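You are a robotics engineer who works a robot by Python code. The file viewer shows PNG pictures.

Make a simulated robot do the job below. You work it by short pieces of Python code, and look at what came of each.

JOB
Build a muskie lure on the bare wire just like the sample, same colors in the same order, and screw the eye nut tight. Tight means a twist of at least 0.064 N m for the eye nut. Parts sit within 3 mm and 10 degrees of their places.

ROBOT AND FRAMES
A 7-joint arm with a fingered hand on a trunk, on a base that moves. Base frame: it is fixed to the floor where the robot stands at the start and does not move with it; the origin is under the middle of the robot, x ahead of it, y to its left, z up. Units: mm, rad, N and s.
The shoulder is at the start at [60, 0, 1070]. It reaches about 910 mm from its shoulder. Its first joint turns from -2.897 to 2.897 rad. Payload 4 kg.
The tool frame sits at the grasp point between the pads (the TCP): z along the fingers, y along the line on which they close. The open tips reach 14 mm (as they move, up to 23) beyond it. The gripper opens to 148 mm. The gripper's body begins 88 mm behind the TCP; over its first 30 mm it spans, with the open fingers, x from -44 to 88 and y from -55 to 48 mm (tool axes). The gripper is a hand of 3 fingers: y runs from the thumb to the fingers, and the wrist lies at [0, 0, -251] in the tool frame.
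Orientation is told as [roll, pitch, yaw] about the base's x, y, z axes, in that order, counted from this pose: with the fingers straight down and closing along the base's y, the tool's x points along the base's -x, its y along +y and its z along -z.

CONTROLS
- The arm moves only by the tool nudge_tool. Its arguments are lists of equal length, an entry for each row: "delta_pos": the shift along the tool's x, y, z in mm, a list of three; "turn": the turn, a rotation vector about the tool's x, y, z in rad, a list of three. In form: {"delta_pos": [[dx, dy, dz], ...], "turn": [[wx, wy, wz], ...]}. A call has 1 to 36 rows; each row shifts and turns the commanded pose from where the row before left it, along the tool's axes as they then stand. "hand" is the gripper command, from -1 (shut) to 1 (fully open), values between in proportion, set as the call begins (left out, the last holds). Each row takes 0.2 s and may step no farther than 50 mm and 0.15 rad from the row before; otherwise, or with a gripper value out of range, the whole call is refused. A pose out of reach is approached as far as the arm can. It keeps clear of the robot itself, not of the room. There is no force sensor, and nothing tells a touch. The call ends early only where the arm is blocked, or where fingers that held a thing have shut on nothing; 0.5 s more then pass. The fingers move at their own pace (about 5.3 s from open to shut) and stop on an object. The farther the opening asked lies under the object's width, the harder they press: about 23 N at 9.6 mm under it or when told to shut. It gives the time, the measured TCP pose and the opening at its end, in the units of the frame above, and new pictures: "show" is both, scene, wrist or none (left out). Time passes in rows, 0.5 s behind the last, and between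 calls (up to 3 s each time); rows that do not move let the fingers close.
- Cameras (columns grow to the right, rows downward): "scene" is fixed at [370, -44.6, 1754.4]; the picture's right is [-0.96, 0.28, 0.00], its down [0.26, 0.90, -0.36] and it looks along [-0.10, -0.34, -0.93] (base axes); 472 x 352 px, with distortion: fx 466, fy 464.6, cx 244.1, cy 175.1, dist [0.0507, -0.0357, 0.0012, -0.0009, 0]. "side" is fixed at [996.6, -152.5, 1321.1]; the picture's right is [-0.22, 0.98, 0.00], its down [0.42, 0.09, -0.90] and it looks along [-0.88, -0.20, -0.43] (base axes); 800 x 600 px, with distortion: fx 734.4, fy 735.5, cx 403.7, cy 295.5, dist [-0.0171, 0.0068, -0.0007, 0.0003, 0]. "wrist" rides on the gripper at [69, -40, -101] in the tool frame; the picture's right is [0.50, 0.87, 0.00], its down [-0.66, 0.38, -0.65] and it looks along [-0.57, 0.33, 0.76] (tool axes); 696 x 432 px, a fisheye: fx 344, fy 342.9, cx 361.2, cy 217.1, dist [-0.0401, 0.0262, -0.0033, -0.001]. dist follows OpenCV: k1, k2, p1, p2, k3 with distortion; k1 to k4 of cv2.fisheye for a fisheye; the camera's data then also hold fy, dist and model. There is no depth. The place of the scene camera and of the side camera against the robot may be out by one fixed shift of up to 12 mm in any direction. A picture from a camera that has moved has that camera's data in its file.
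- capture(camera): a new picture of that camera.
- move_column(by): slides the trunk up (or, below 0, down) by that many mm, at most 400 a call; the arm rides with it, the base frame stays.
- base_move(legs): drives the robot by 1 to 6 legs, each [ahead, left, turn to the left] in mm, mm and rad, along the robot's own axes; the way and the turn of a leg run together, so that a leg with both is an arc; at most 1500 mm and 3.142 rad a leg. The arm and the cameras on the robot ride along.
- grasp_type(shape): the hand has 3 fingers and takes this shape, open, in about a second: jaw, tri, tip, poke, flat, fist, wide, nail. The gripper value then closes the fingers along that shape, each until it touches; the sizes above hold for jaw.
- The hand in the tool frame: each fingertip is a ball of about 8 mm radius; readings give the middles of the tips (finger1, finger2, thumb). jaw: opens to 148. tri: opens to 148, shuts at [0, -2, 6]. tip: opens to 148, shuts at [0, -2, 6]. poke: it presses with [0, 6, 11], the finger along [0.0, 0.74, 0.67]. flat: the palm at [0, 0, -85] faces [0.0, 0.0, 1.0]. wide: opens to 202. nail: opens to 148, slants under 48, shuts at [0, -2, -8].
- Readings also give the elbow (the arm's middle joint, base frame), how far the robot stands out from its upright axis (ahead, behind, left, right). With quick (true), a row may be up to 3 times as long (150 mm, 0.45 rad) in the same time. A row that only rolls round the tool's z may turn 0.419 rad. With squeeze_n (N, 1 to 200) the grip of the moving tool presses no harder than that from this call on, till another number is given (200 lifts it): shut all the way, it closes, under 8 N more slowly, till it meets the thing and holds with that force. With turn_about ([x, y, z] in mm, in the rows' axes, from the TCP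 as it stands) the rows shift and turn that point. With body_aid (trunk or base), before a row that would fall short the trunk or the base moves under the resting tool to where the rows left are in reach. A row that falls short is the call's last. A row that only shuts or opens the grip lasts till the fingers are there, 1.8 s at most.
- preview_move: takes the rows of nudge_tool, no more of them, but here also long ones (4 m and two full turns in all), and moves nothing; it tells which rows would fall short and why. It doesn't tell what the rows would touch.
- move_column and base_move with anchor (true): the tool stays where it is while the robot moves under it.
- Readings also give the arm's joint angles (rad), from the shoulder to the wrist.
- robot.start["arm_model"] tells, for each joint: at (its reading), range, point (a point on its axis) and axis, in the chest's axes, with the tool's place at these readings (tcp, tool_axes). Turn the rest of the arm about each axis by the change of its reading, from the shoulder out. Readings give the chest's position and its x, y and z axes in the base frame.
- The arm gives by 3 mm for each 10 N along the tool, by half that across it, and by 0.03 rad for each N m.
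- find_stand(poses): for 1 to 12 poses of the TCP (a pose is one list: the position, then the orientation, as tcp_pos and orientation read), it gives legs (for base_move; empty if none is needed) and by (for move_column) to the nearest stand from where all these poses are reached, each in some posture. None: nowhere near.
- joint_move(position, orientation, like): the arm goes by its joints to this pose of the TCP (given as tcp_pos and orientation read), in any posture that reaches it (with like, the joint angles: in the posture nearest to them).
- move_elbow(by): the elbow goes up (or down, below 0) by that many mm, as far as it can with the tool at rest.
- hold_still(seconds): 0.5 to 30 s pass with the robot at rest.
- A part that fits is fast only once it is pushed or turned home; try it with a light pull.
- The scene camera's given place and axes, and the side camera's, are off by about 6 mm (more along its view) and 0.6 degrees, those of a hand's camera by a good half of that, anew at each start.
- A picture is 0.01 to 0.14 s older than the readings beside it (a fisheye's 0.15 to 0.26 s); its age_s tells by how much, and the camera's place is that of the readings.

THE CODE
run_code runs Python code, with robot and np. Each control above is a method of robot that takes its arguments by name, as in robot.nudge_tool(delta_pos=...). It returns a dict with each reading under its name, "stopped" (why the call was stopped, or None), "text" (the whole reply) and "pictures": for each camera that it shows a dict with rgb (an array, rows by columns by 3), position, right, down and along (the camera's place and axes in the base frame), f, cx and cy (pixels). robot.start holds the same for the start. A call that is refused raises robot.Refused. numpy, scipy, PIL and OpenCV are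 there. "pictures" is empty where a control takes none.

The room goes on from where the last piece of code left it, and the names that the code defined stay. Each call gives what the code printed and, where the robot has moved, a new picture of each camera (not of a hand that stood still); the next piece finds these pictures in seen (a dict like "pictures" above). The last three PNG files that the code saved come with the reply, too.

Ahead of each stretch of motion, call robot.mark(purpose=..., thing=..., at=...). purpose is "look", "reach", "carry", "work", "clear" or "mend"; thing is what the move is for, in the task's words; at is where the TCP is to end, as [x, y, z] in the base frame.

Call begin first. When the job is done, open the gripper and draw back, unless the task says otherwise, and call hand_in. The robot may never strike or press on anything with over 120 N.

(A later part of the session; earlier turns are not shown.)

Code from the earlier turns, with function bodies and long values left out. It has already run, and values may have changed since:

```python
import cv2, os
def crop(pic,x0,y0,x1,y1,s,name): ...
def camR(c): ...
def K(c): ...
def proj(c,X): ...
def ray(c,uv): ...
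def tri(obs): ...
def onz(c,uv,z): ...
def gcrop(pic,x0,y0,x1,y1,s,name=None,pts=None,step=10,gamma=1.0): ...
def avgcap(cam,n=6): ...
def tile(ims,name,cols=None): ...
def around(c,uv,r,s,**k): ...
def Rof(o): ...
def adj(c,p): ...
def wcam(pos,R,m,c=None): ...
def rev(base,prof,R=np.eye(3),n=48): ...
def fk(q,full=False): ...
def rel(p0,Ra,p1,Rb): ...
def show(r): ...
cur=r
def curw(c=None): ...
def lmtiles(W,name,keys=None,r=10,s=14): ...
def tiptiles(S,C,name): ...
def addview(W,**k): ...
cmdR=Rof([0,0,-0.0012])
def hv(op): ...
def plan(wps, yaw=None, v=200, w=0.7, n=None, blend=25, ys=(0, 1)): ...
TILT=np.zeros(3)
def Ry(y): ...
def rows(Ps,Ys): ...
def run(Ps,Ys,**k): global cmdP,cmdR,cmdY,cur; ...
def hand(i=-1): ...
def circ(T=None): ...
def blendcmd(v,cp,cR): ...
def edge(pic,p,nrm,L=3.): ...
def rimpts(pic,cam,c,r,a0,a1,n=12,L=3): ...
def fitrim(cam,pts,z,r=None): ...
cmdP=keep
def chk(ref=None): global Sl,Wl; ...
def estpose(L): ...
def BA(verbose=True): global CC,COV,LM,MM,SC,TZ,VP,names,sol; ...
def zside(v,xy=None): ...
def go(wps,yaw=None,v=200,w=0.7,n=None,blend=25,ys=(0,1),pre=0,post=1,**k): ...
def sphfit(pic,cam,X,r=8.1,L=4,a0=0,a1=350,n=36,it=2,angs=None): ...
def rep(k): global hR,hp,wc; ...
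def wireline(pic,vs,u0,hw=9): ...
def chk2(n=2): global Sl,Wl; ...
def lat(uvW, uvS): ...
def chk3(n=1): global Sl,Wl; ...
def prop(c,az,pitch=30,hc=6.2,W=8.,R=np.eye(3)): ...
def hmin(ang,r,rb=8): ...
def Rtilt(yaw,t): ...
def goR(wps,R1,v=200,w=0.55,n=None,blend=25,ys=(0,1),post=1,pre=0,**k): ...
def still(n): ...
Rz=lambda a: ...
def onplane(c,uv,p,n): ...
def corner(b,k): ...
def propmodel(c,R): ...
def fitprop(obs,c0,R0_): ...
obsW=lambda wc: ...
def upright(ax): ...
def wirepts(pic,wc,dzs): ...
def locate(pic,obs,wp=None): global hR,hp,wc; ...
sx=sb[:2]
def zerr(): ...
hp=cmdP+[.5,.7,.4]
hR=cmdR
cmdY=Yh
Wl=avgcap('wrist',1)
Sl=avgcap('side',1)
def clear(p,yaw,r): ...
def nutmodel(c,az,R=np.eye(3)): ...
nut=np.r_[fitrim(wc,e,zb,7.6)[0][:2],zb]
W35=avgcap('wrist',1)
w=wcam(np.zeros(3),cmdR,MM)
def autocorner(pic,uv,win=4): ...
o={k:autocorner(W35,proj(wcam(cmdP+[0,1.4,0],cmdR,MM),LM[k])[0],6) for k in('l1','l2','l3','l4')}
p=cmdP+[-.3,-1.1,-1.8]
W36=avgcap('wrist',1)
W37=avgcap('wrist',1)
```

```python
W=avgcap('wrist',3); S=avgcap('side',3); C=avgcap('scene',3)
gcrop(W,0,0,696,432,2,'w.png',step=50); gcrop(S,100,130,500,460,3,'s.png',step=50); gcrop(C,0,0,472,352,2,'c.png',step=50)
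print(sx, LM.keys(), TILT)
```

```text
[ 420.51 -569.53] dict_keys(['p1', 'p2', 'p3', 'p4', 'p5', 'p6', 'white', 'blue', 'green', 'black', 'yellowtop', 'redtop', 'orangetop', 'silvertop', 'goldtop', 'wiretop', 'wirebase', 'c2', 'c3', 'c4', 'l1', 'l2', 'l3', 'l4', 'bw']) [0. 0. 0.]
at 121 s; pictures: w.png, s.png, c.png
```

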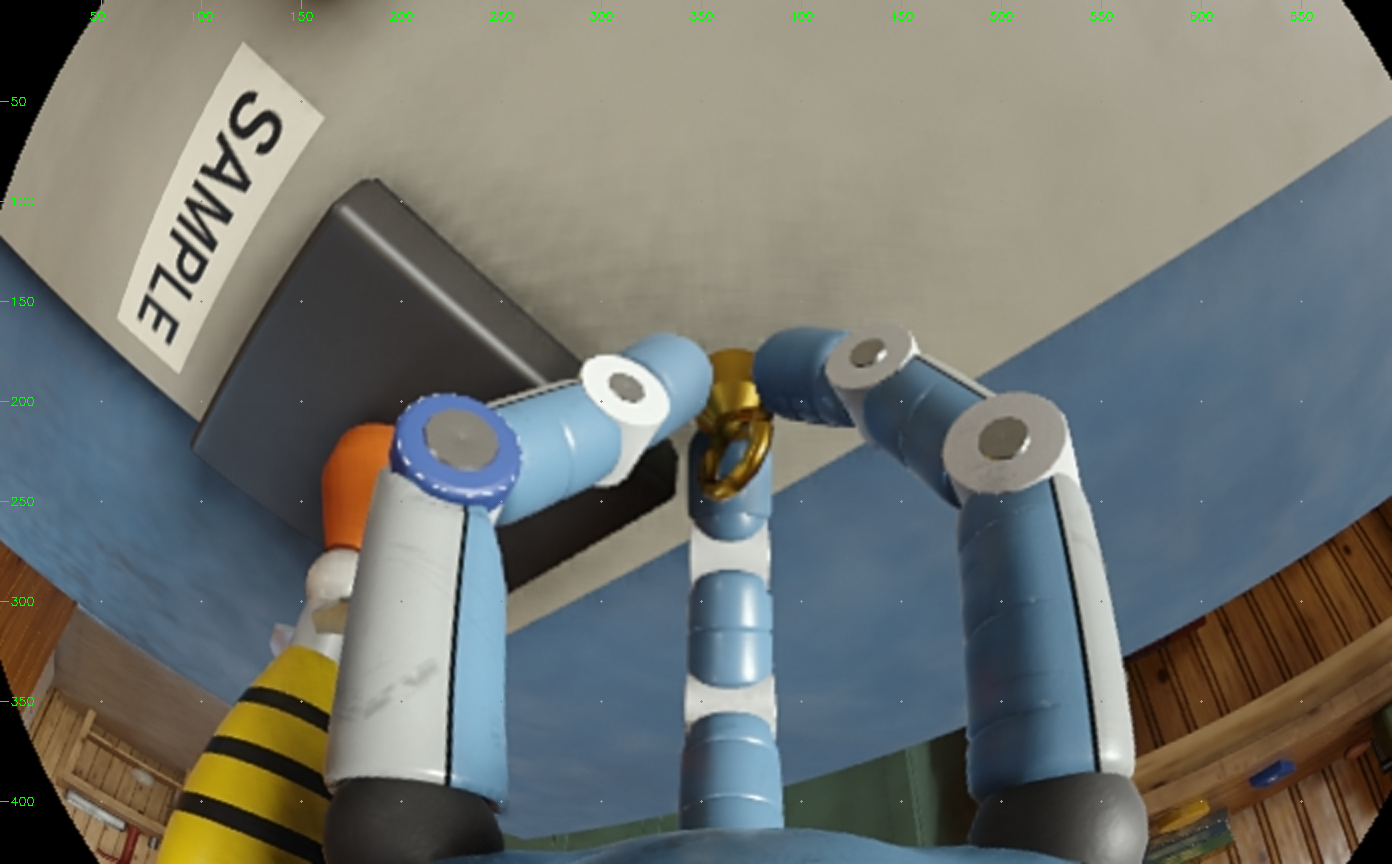

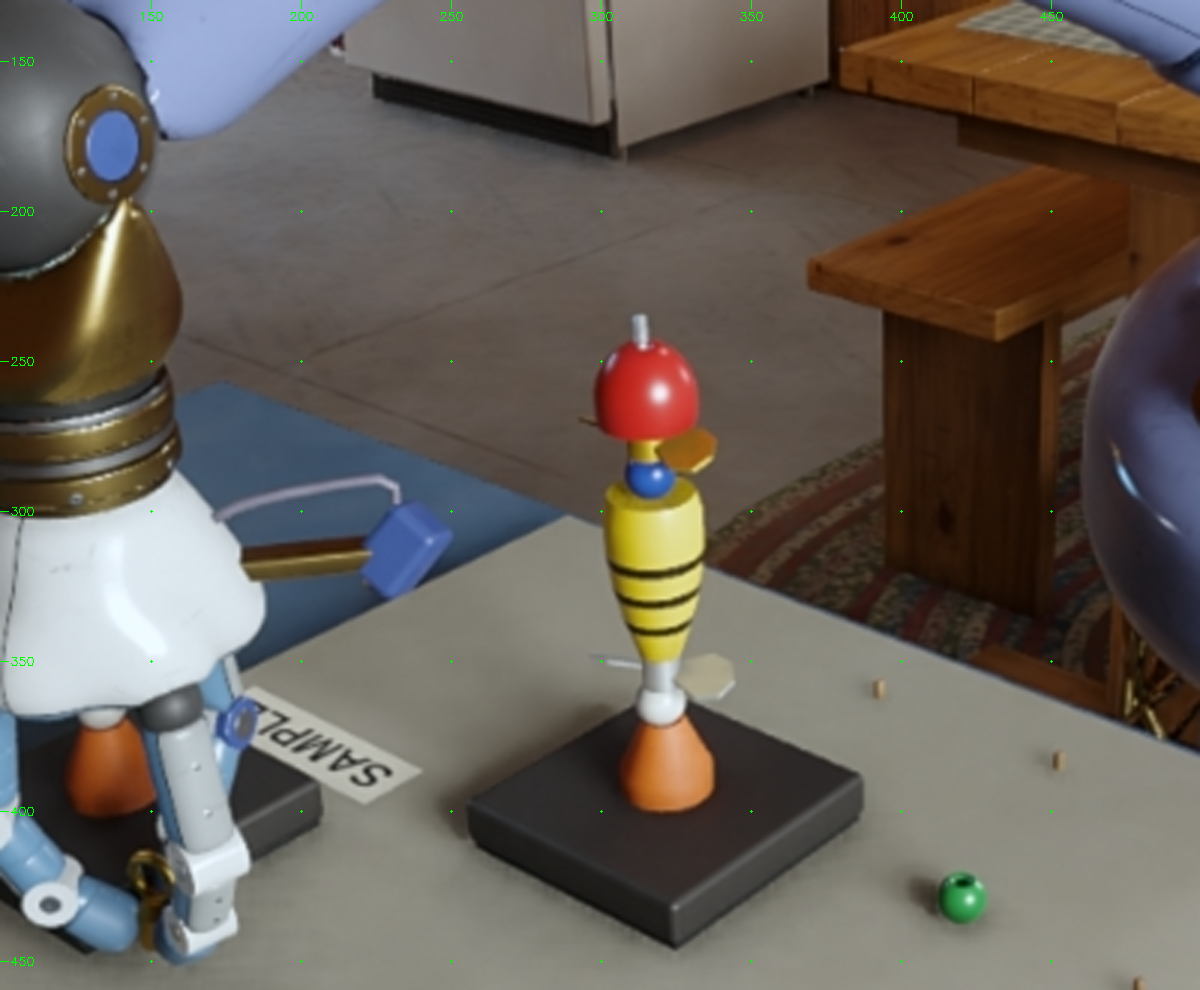

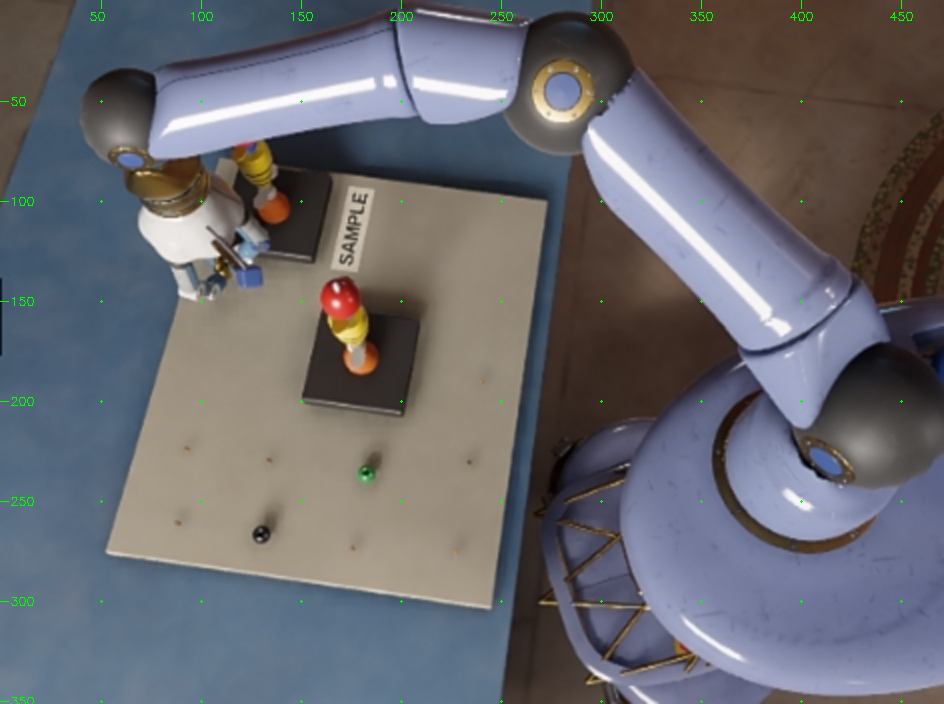

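```python
def handpts(p,yaw,r):
    pts=[]
    for a in (30,150,270):
        u=np.array([np.cos(yaw+np.radians(a)),np.sin(yaw+np.radians(a)),0]); v=np.array([-u[1],u[0],0])
        J=[(r,-6),(r+16,5),(r*.75+34,34),(36,88)]
        for A,B in zip(J,J[1:]):
            for t in np.linspace(0,1,12): q=np.array(A)*(1-t)+np.array(B)*t; pts.append([*(p+u*q[0]+[0,0,q[1]]),9])
        for q,rr in zip(J[1:3],(8.5,9.5)):
            for b in np.linspace(0,6.28,16):
                for s_ in(-9.5,9.5): pts.append([*(p+u*(q[0]+rr*np.cos(b))+v*s_+[0,0,q[1]+rr*np.sin(b)]),0])
    for z,rr in[(88,47),(100,48),(120,41),(140,32),(175,33),(220,33)]:
        for b in np.linspace(0,6.28,40): pts.append([p[0]+rr*np.cos(b),p[1]+rr*np.sin(b),p[2]+z,0])
    a=yaw+np.radians(210)
    for rr in (60,80,92): pts.append([p[0]+rr*np.cos(a),p[1]+rr*np.sin(a),p[2]+108,18])
    pts.append([p[0],p[1],p[2]-9,9])
    return np.array(pts)
def lurepts(xy,top):
    return np.r_[rev([*xy,0],[(z,16.3) for z in range(892,1056,6)]+[(z,28) for z in (940,950,1027,1037)]+[(z,9 if top>1070 else 3) for z in range(1058,top+1,3)],n=24)]
wt=np.array(LM['wiretop'])
SP=np.r_[propmodel([*sx,946],Rz(65)),propmodel([*sx,1032.5],Rz(65)),rev([*sx,0],[(z,16.3) for z in range(892,1056,6)]+[(z,9) for z in range(1058,1093,3)],n=24)]
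MP=lurepts(wt[:2],1068)
def clr(p,yaw,r,S):
    H=handpts(np.array(p),yaw,r); return round((np.linalg.norm(H[:,None,:3]-S[None],axis=2).min(1)-H[:,3]).min(),1)
Y2=np.radians(50)
noff=np.array([0.5,0.8,0])
tgt=np.array([374.7,-383.9,0])-Ry(Y2)@noff; print(tgt)
wps=[[484,-500,965],[440,-450,1108],[*tgt[:2],1112],[*tgt[:2],1089]]
Ps,Ys=plan(wps,Y2,n=27,blend=[30,50,18],ys=(0.12,0.97))
for p,y in zip(Ps,Ys): print(p.round(0),round(np.degrees(y)),clr(p,y,13.7,SP),clr(p,y,13.7,MP))
print(np.abs(np.diff(Ys)).max())
dp,tr,_,_=rows(Ps,Ys); print(robot.preview_move(delta_pos=dp,turn=tr)['text'])
```

```text
[ 375.63 -384.03    0.  ]
[ 484. -517.  901.] -94 18.4 42.7
[ 484. -516.  905.] -94 18.8 41.0
[ 484. -514.  911.] -94 17.8 38.6
[ 484. -511.  921.] -94 14.6 36.7
[ 484. -508.  933.] -94 17.3 35.0
[ 484. -504.  948.] -88 21.2 32.0
[ 482. -500.  962.] -81 29.7 33.2
[ 480. -496.  976.] -73 27.2 37.4
[ 476. -491.  990.] -65 22.8 45.0
[ 472. -486. 1004.] -57 23.2 56.5
[ 468. -482. 1017.] -49 29.2 61.1
[ 464. -477. 1031.] -41 33.5 56.0
[ 459. -472. 1045.] -34 40.6 55.9
[ 455. -467. 1058.] -26 44.6 55.0
[ 451. -462. 1072.] -18 50.9 56.4
[ 445. -456. 1084.] -10 59.1 56.5
[ 438. -448. 1095.] -2 68.9 54.3
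[ 429. -439. 1103.] 6 79.9 51.6
[ 419. -429. 1108.] 13 91.1 47.3
[ 409. -418. 1110.] 21 102.2 42.3
[ 398. -407. 1111.] 29 113.9 35.0
[ 388. -397. 1111.] 37 126.7 29.5
[ 379. -388. 1109.] 43 137.2 24.4
[ 376. -384. 1102.] 49 140.6 16.6
[ 376. -384. 1095.] 50 134.4 9.7
[ 376. -384. 1090.] 50 131.3 5.5
[ 376. -384. 1089.] 50 130.3 4.1
0.13670105019649426
every row is in reach
fingertips at the last pose, as now bent (base frame): [[362.0, -390.0, 1084.0], [377.0, -371.0, 1084.0], [386.0, -393.0, 1083.0]]
at 121 s; pictures: scene, wrist, side
```

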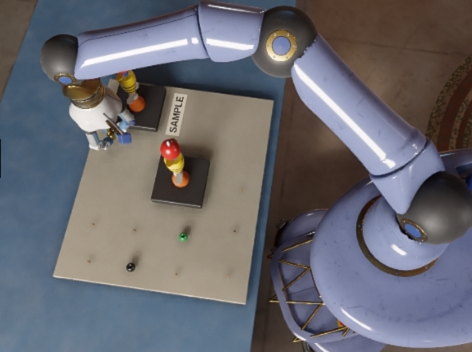

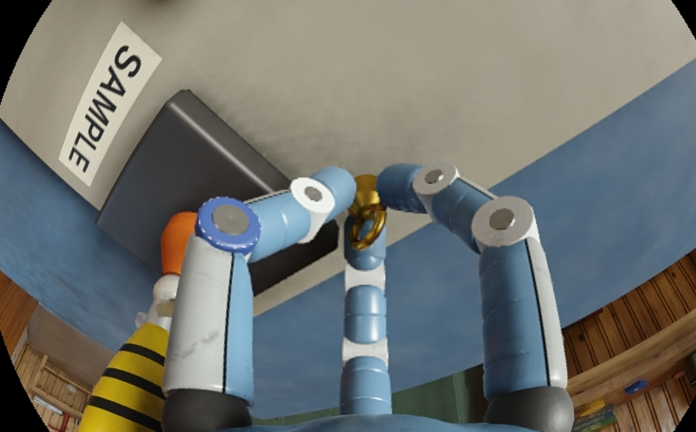

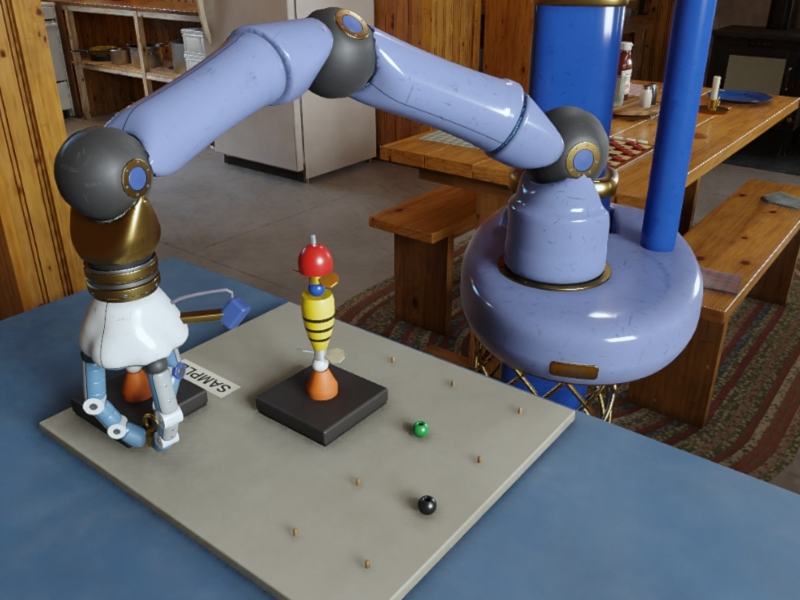

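```python
wps=[[488,-498,960],[440,-450,1108],[*tgt[:2],1112],[*tgt[:2],1089]]
robot.mark(purpose='carry',thing='eye nut',at=[375,-384,1074])
go(wps,Y2,n=27,blend=[30,50,18],ys=(0.12,0.97),post=2)
chk2(3)
print(cur['joint angles'],cur['fingertips'],zerr())
```

```text
t 126.6 tcp [375.5, -384.3, 1090.1] ori [0.0, -0.004, 0.874] open 12.9 stopped None
  tips [[12.3, 6.6, 5.1], [-11.3, 6.8, 5.3], [0.0, -13.3, 5.2]] q [-1.609, -0.89, -1.403, 1.627, -0.874, 1.662, -2.257] chest [-49.9, -160.0, 1069.7] base [-52.5, -161.2, -0.005]
  cmd [ 375.63 -384.03 1089.  ] err [-0.13 -0.27  1.1 ] rot err mrad [ 3.07 -2.57  1.34]
[-1.609, -0.89, -1.403, 1.627, -0.874, 1.662, -2.257] [[12.3, 6.6, 5.1], [-11.3, 6.8, 5.3], [0.0, -13.3, 5.2]] 0.9133104893319341
at 127 s; pictures: scene, wrist, side, a.png
```

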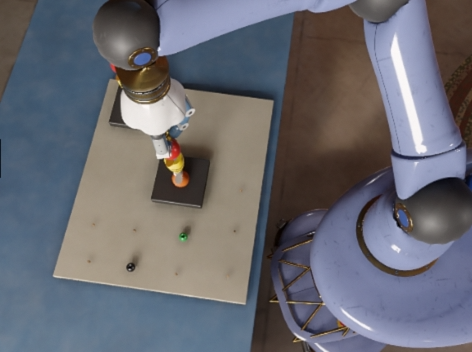

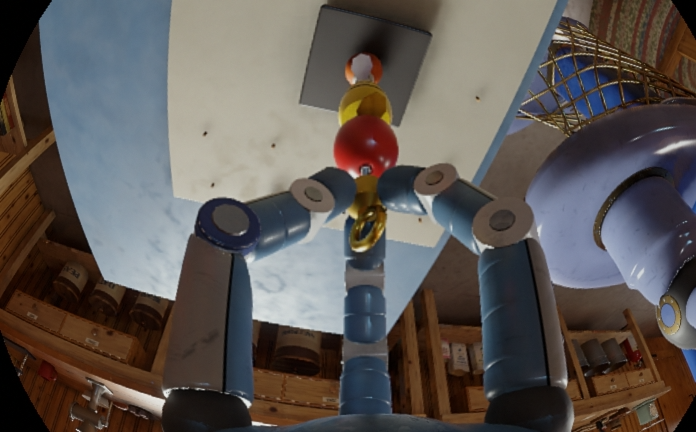

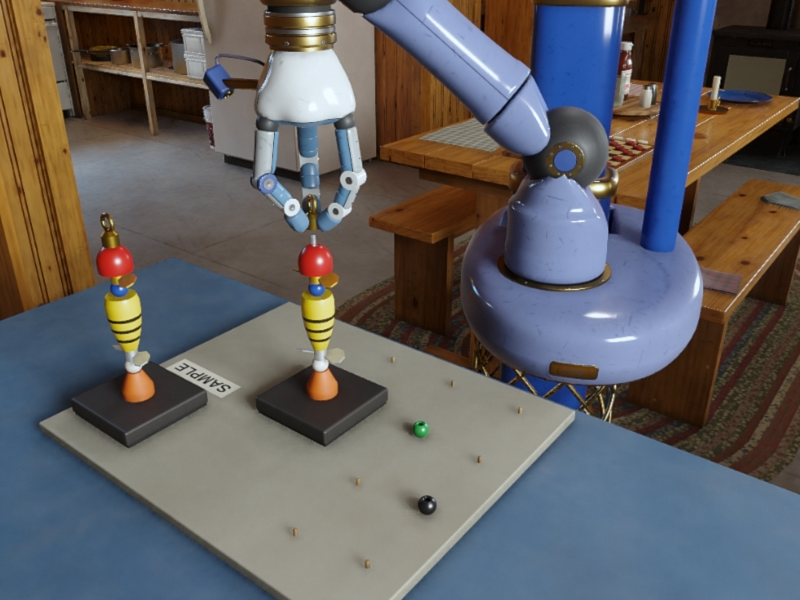

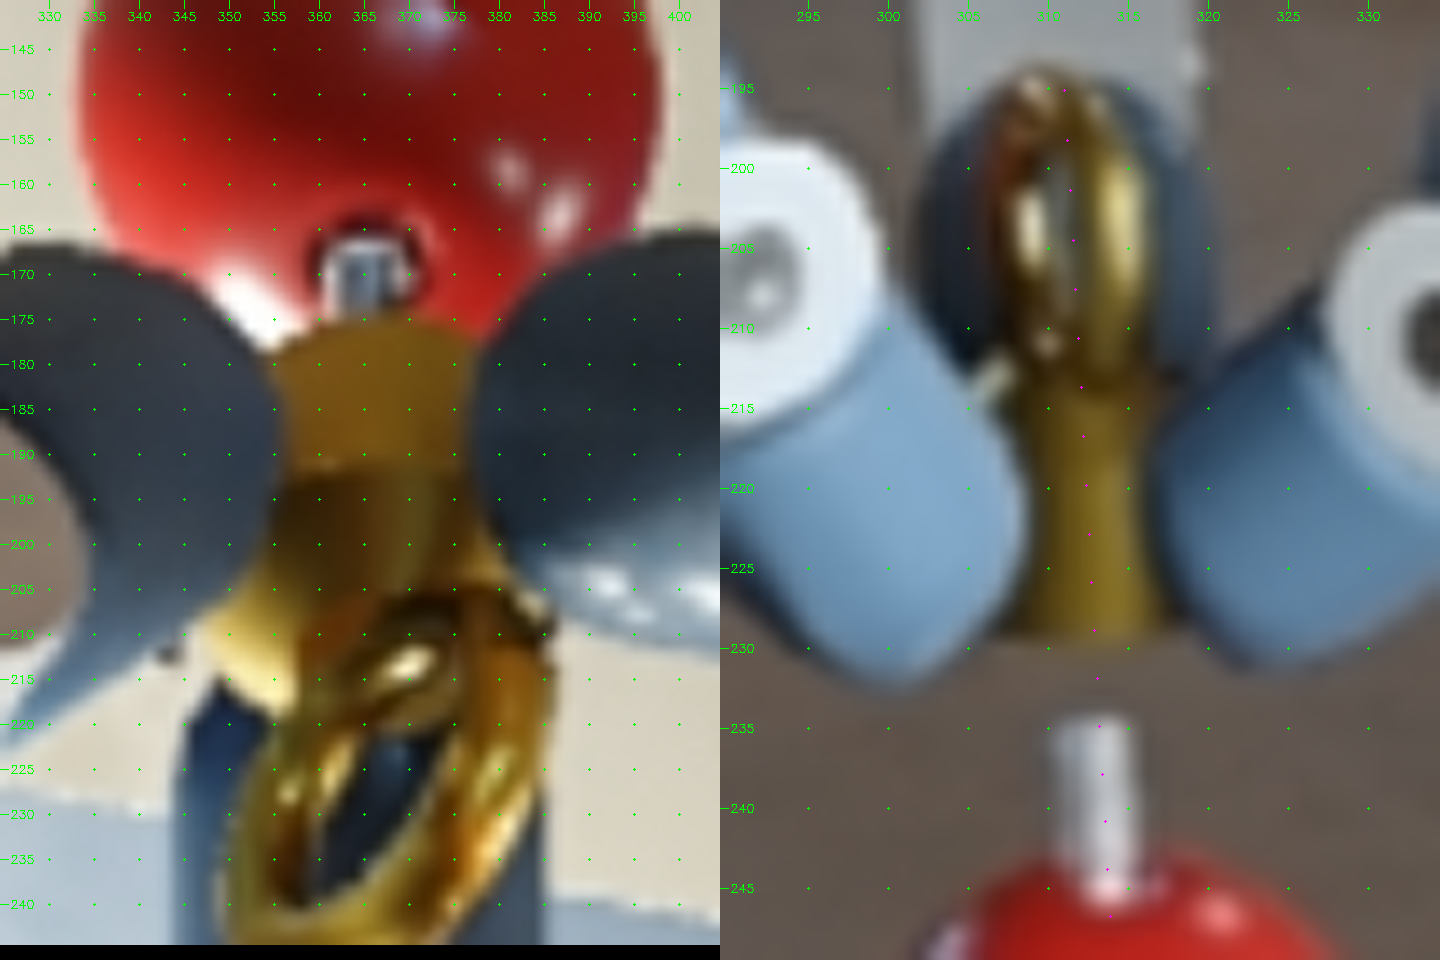

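```python
Wh,Sh=Wl,Sl
p=cmdP+[0.35,-0.05,0]
go([[p[0],p[1],1085],[p[0],p[1],1078.5]],n=5,blend=1,post=2)
chk2(3)
print(cur['joint angles'],cur['fingertips'],zerr())
```

```text
t 128.1 tcp [376.8, -383.8, 1079.6] ori [0.0, -0.004, 0.874] open 13.5 stopped None
  tips [[12.9, 7.2, 4.2], [-11.3, 6.8, 5.3], [0.0, -13.3, 5.2]] q [-1.606, -0.901, -1.414, 1.649, -0.883, 1.641, -2.25] chest [-49.9, -159.9, 1069.8] base [-52.5, -161.2, -0.005]
  cmd [ 375.98 -384.08 1078.5 ] err [0.82 0.28 1.1 ] rot err mrad [ 3.07 -2.57  1.34]
[-1.606, -0.901, -1.414, 1.649, -0.883, 1.641, -2.25] [[12.9, 7.2, 4.2], [-11.3, 6.8, 5.3], [0.0, -13.3, 5.2]] 1.1601780660184886
at 128 s; pictures: scene, wrist, side, a.png
```

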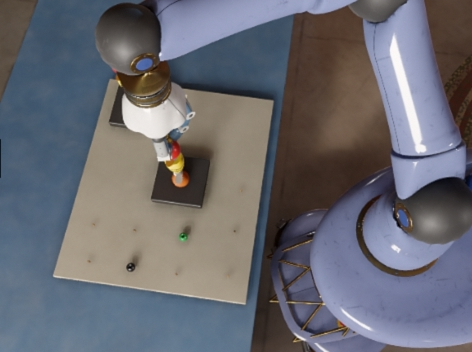

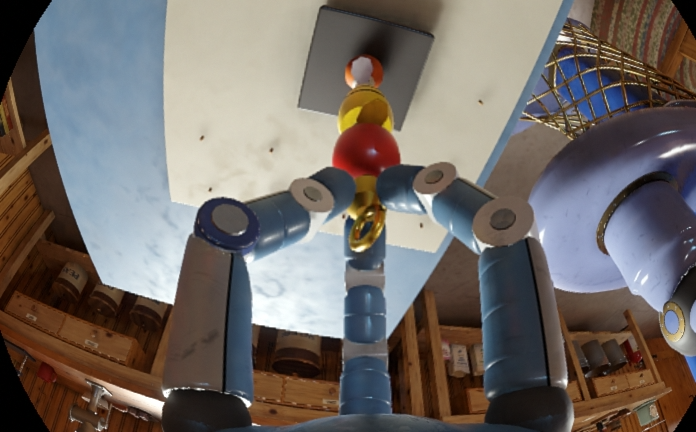

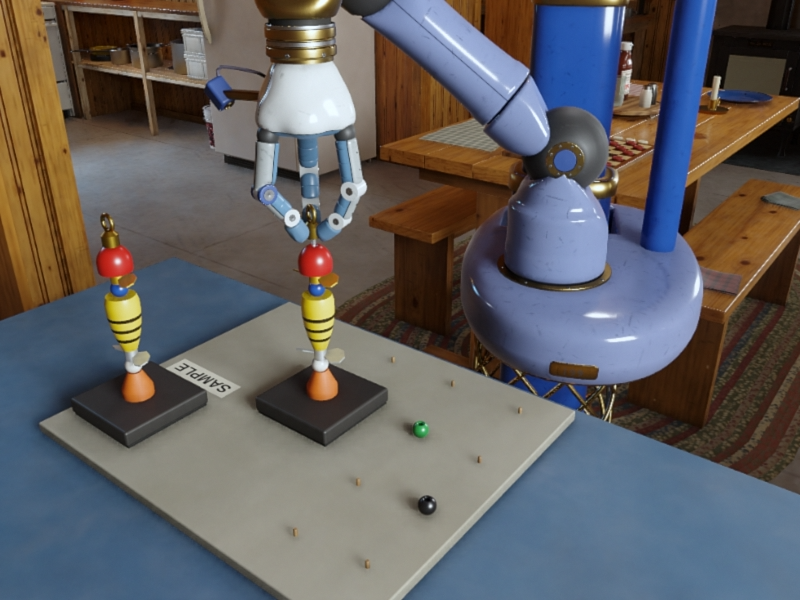

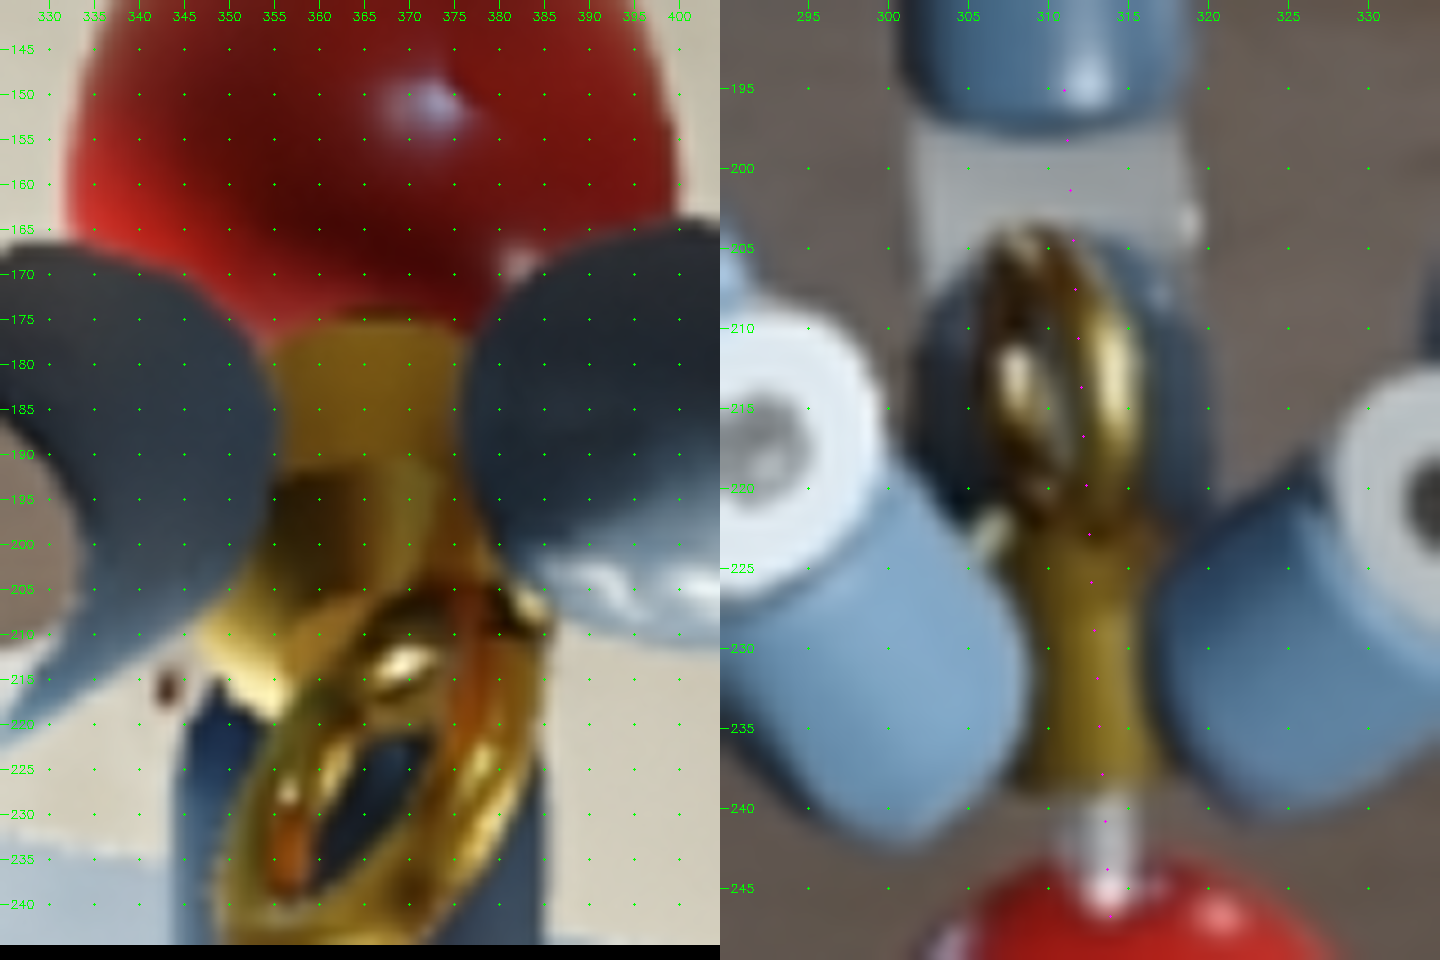

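```python
W1,S1=Wl,Sl
p=cmdP+[-0.2,0.3,-3.0]
go([p],n=2,blend=1,post=2)
chk2(3)
print(cur['joint angles'],cur['fingertips'],zerr())
```

```text
t 129.0 tcp [375.8, -384.2, 1076.3] ori [0.0, -0.004, 0.874] open 13.6 stopped None
  tips [[12.9, 7.2, 4.2], [-11.3, 6.8, 5.3], [0.0, -13.3, 5.2]] q [-1.606, -0.904, -1.417, 1.658, -0.887, 1.634, -2.246] chest [-49.9, -159.9, 1069.7] base [-52.5, -161.2, -0.005]
  cmd [ 375.78 -383.78 1075.5 ] err [ 0.02 -0.42  0.8 ] rot err mrad [ 3.07 -2.57  1.34]
[-1.606, -0.904, -1.417, 1.658, -0.887, 1.634, -2.246] [[12.9, 7.2, 4.2], [-11.3, 6.8, 5.3], [0.0, -13.3, 5.2]] 0.7808397793739914
at 129 s; pictures: scene, wrist, side, a.png
```

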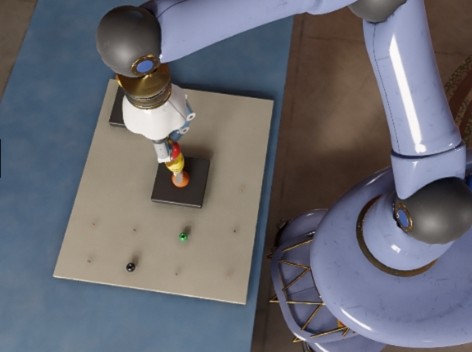

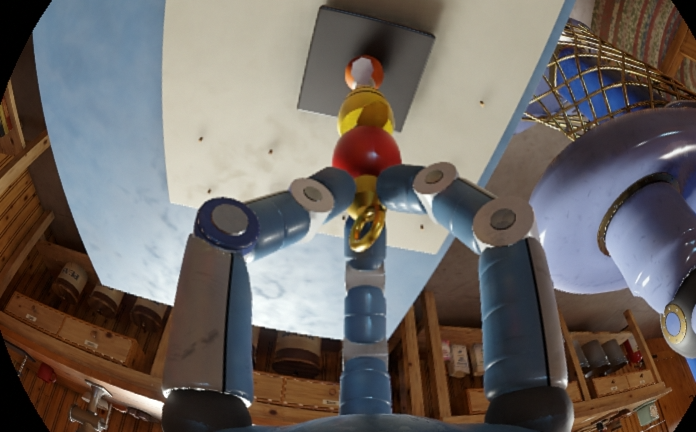

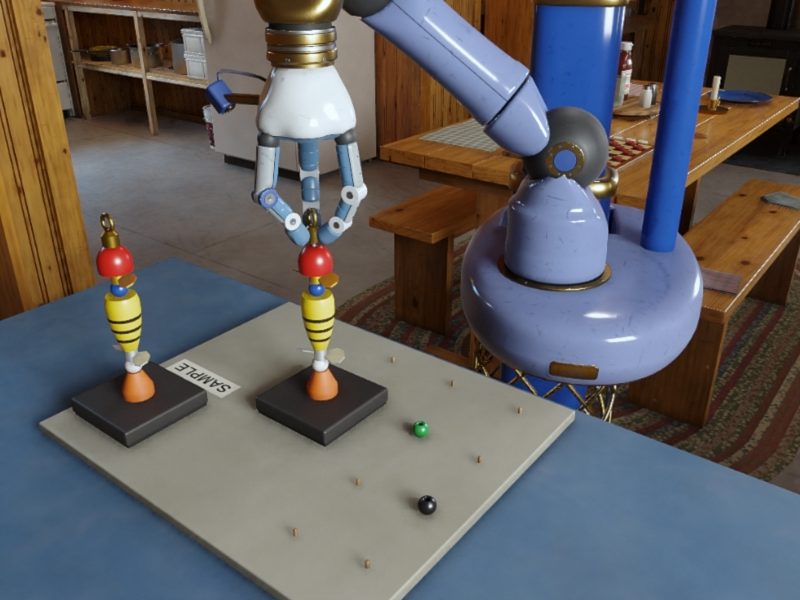

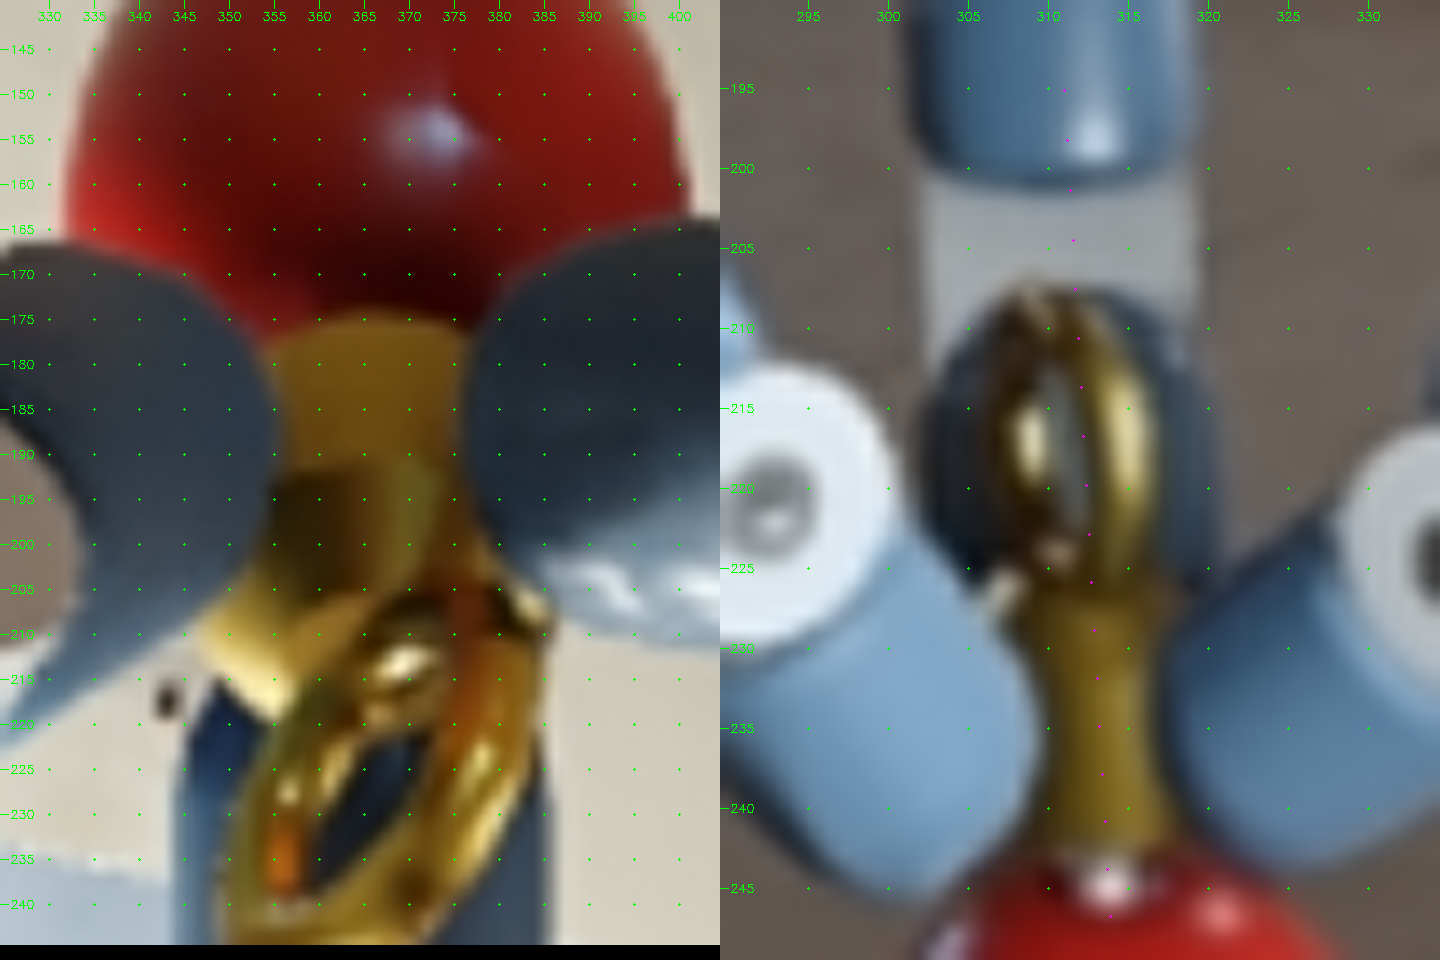

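```python
W2,S2=Wl,Sl
S=avgcap('side',8)
def nutview(S,zb=1061,az=34,zs=1059,azs=60,name='a.png',pts=True):
    a=gcrop(S,88,203,138,283,12,step=5,pts=proj(SC,nutmodel([421,-568.5,zs],azs)) if pts else None)
    b=gcrop(S,289,203,339,283,12,step=5,pts=proj(SC,nutmodel([*wt[:2],zb],az)) if pts else None)
    tile([a,b],name)
nutview(S); nutview(S,name='b.png',pts=False)
```

```text
at 129 s; pictures: a.png, b.png
```

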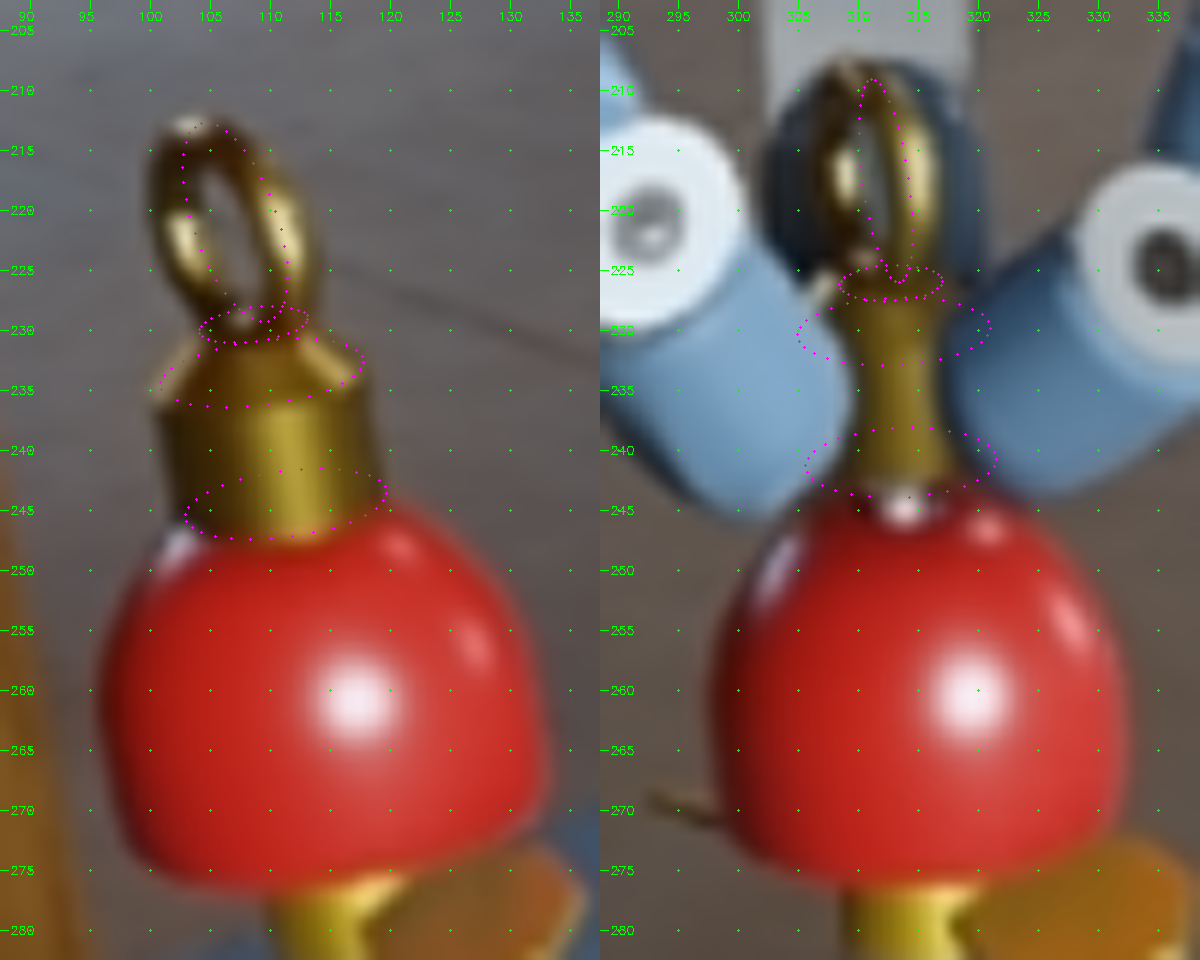

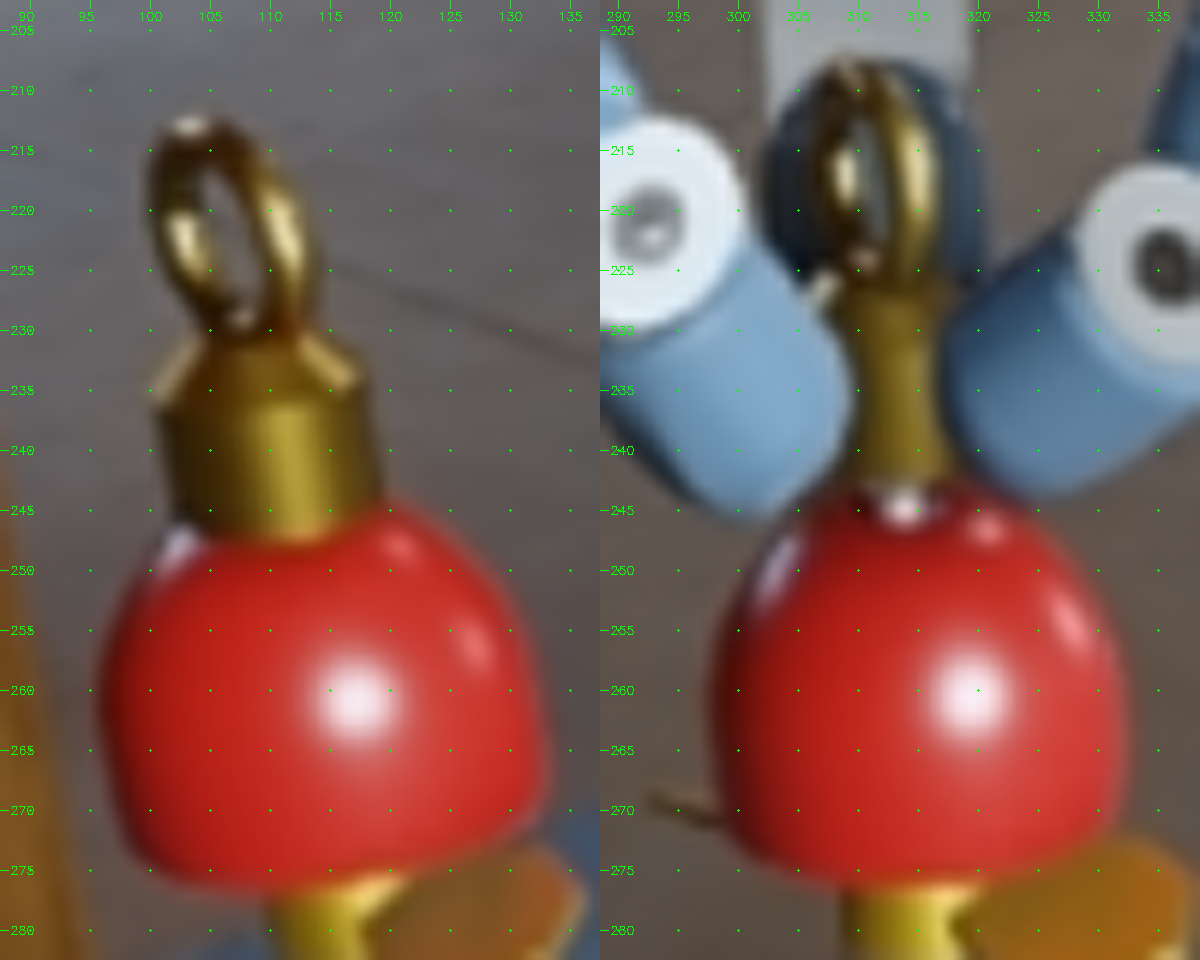

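```python
robot.mark(purpose='work',thing='eye nut',at=[375,-384,1073])
p=cmdP+[0,0,-2.2]
go([p],n=2,blend=1,post=1)
chk2(3)
print(cur['joint angles'],cur['fingertips'],zerr())
nutview(Sl,zb=1060,az=40,zs=1058.7,name='b.png')
```

```text
t 129.8 tcp [376.5, -383.1, 1073.9] ori [0.0, -0.004, 0.874] open 13.5 stopped None
  tips [[12.9, 7.2, 4.2], [-11.3, 6.8, 5.3], [0.0, -13.3, 5.2]] q [-1.604, -0.904, -1.419, 1.662, -0.888, 1.63, -2.244] chest [-50.1, -159.9, 1069.8] base [-52.5, -161.2, -0.005]
  cmd [ 375.78 -383.78 1073.3 ] err [0.72 0.68 0.6 ] rot err mrad [ 3.07 -2.57  1.34]
[-1.604, -0.904, -1.419, 1.662, -0.888, 1.63, -2.244] [[12.9, 7.2, 4.2], [-11.3, 6.8, 5.3], [0.0, -13.3, 5.2]] 1.1486001630084957
at 130 s; pictures: scene, wrist, side, a.png, b.png
```

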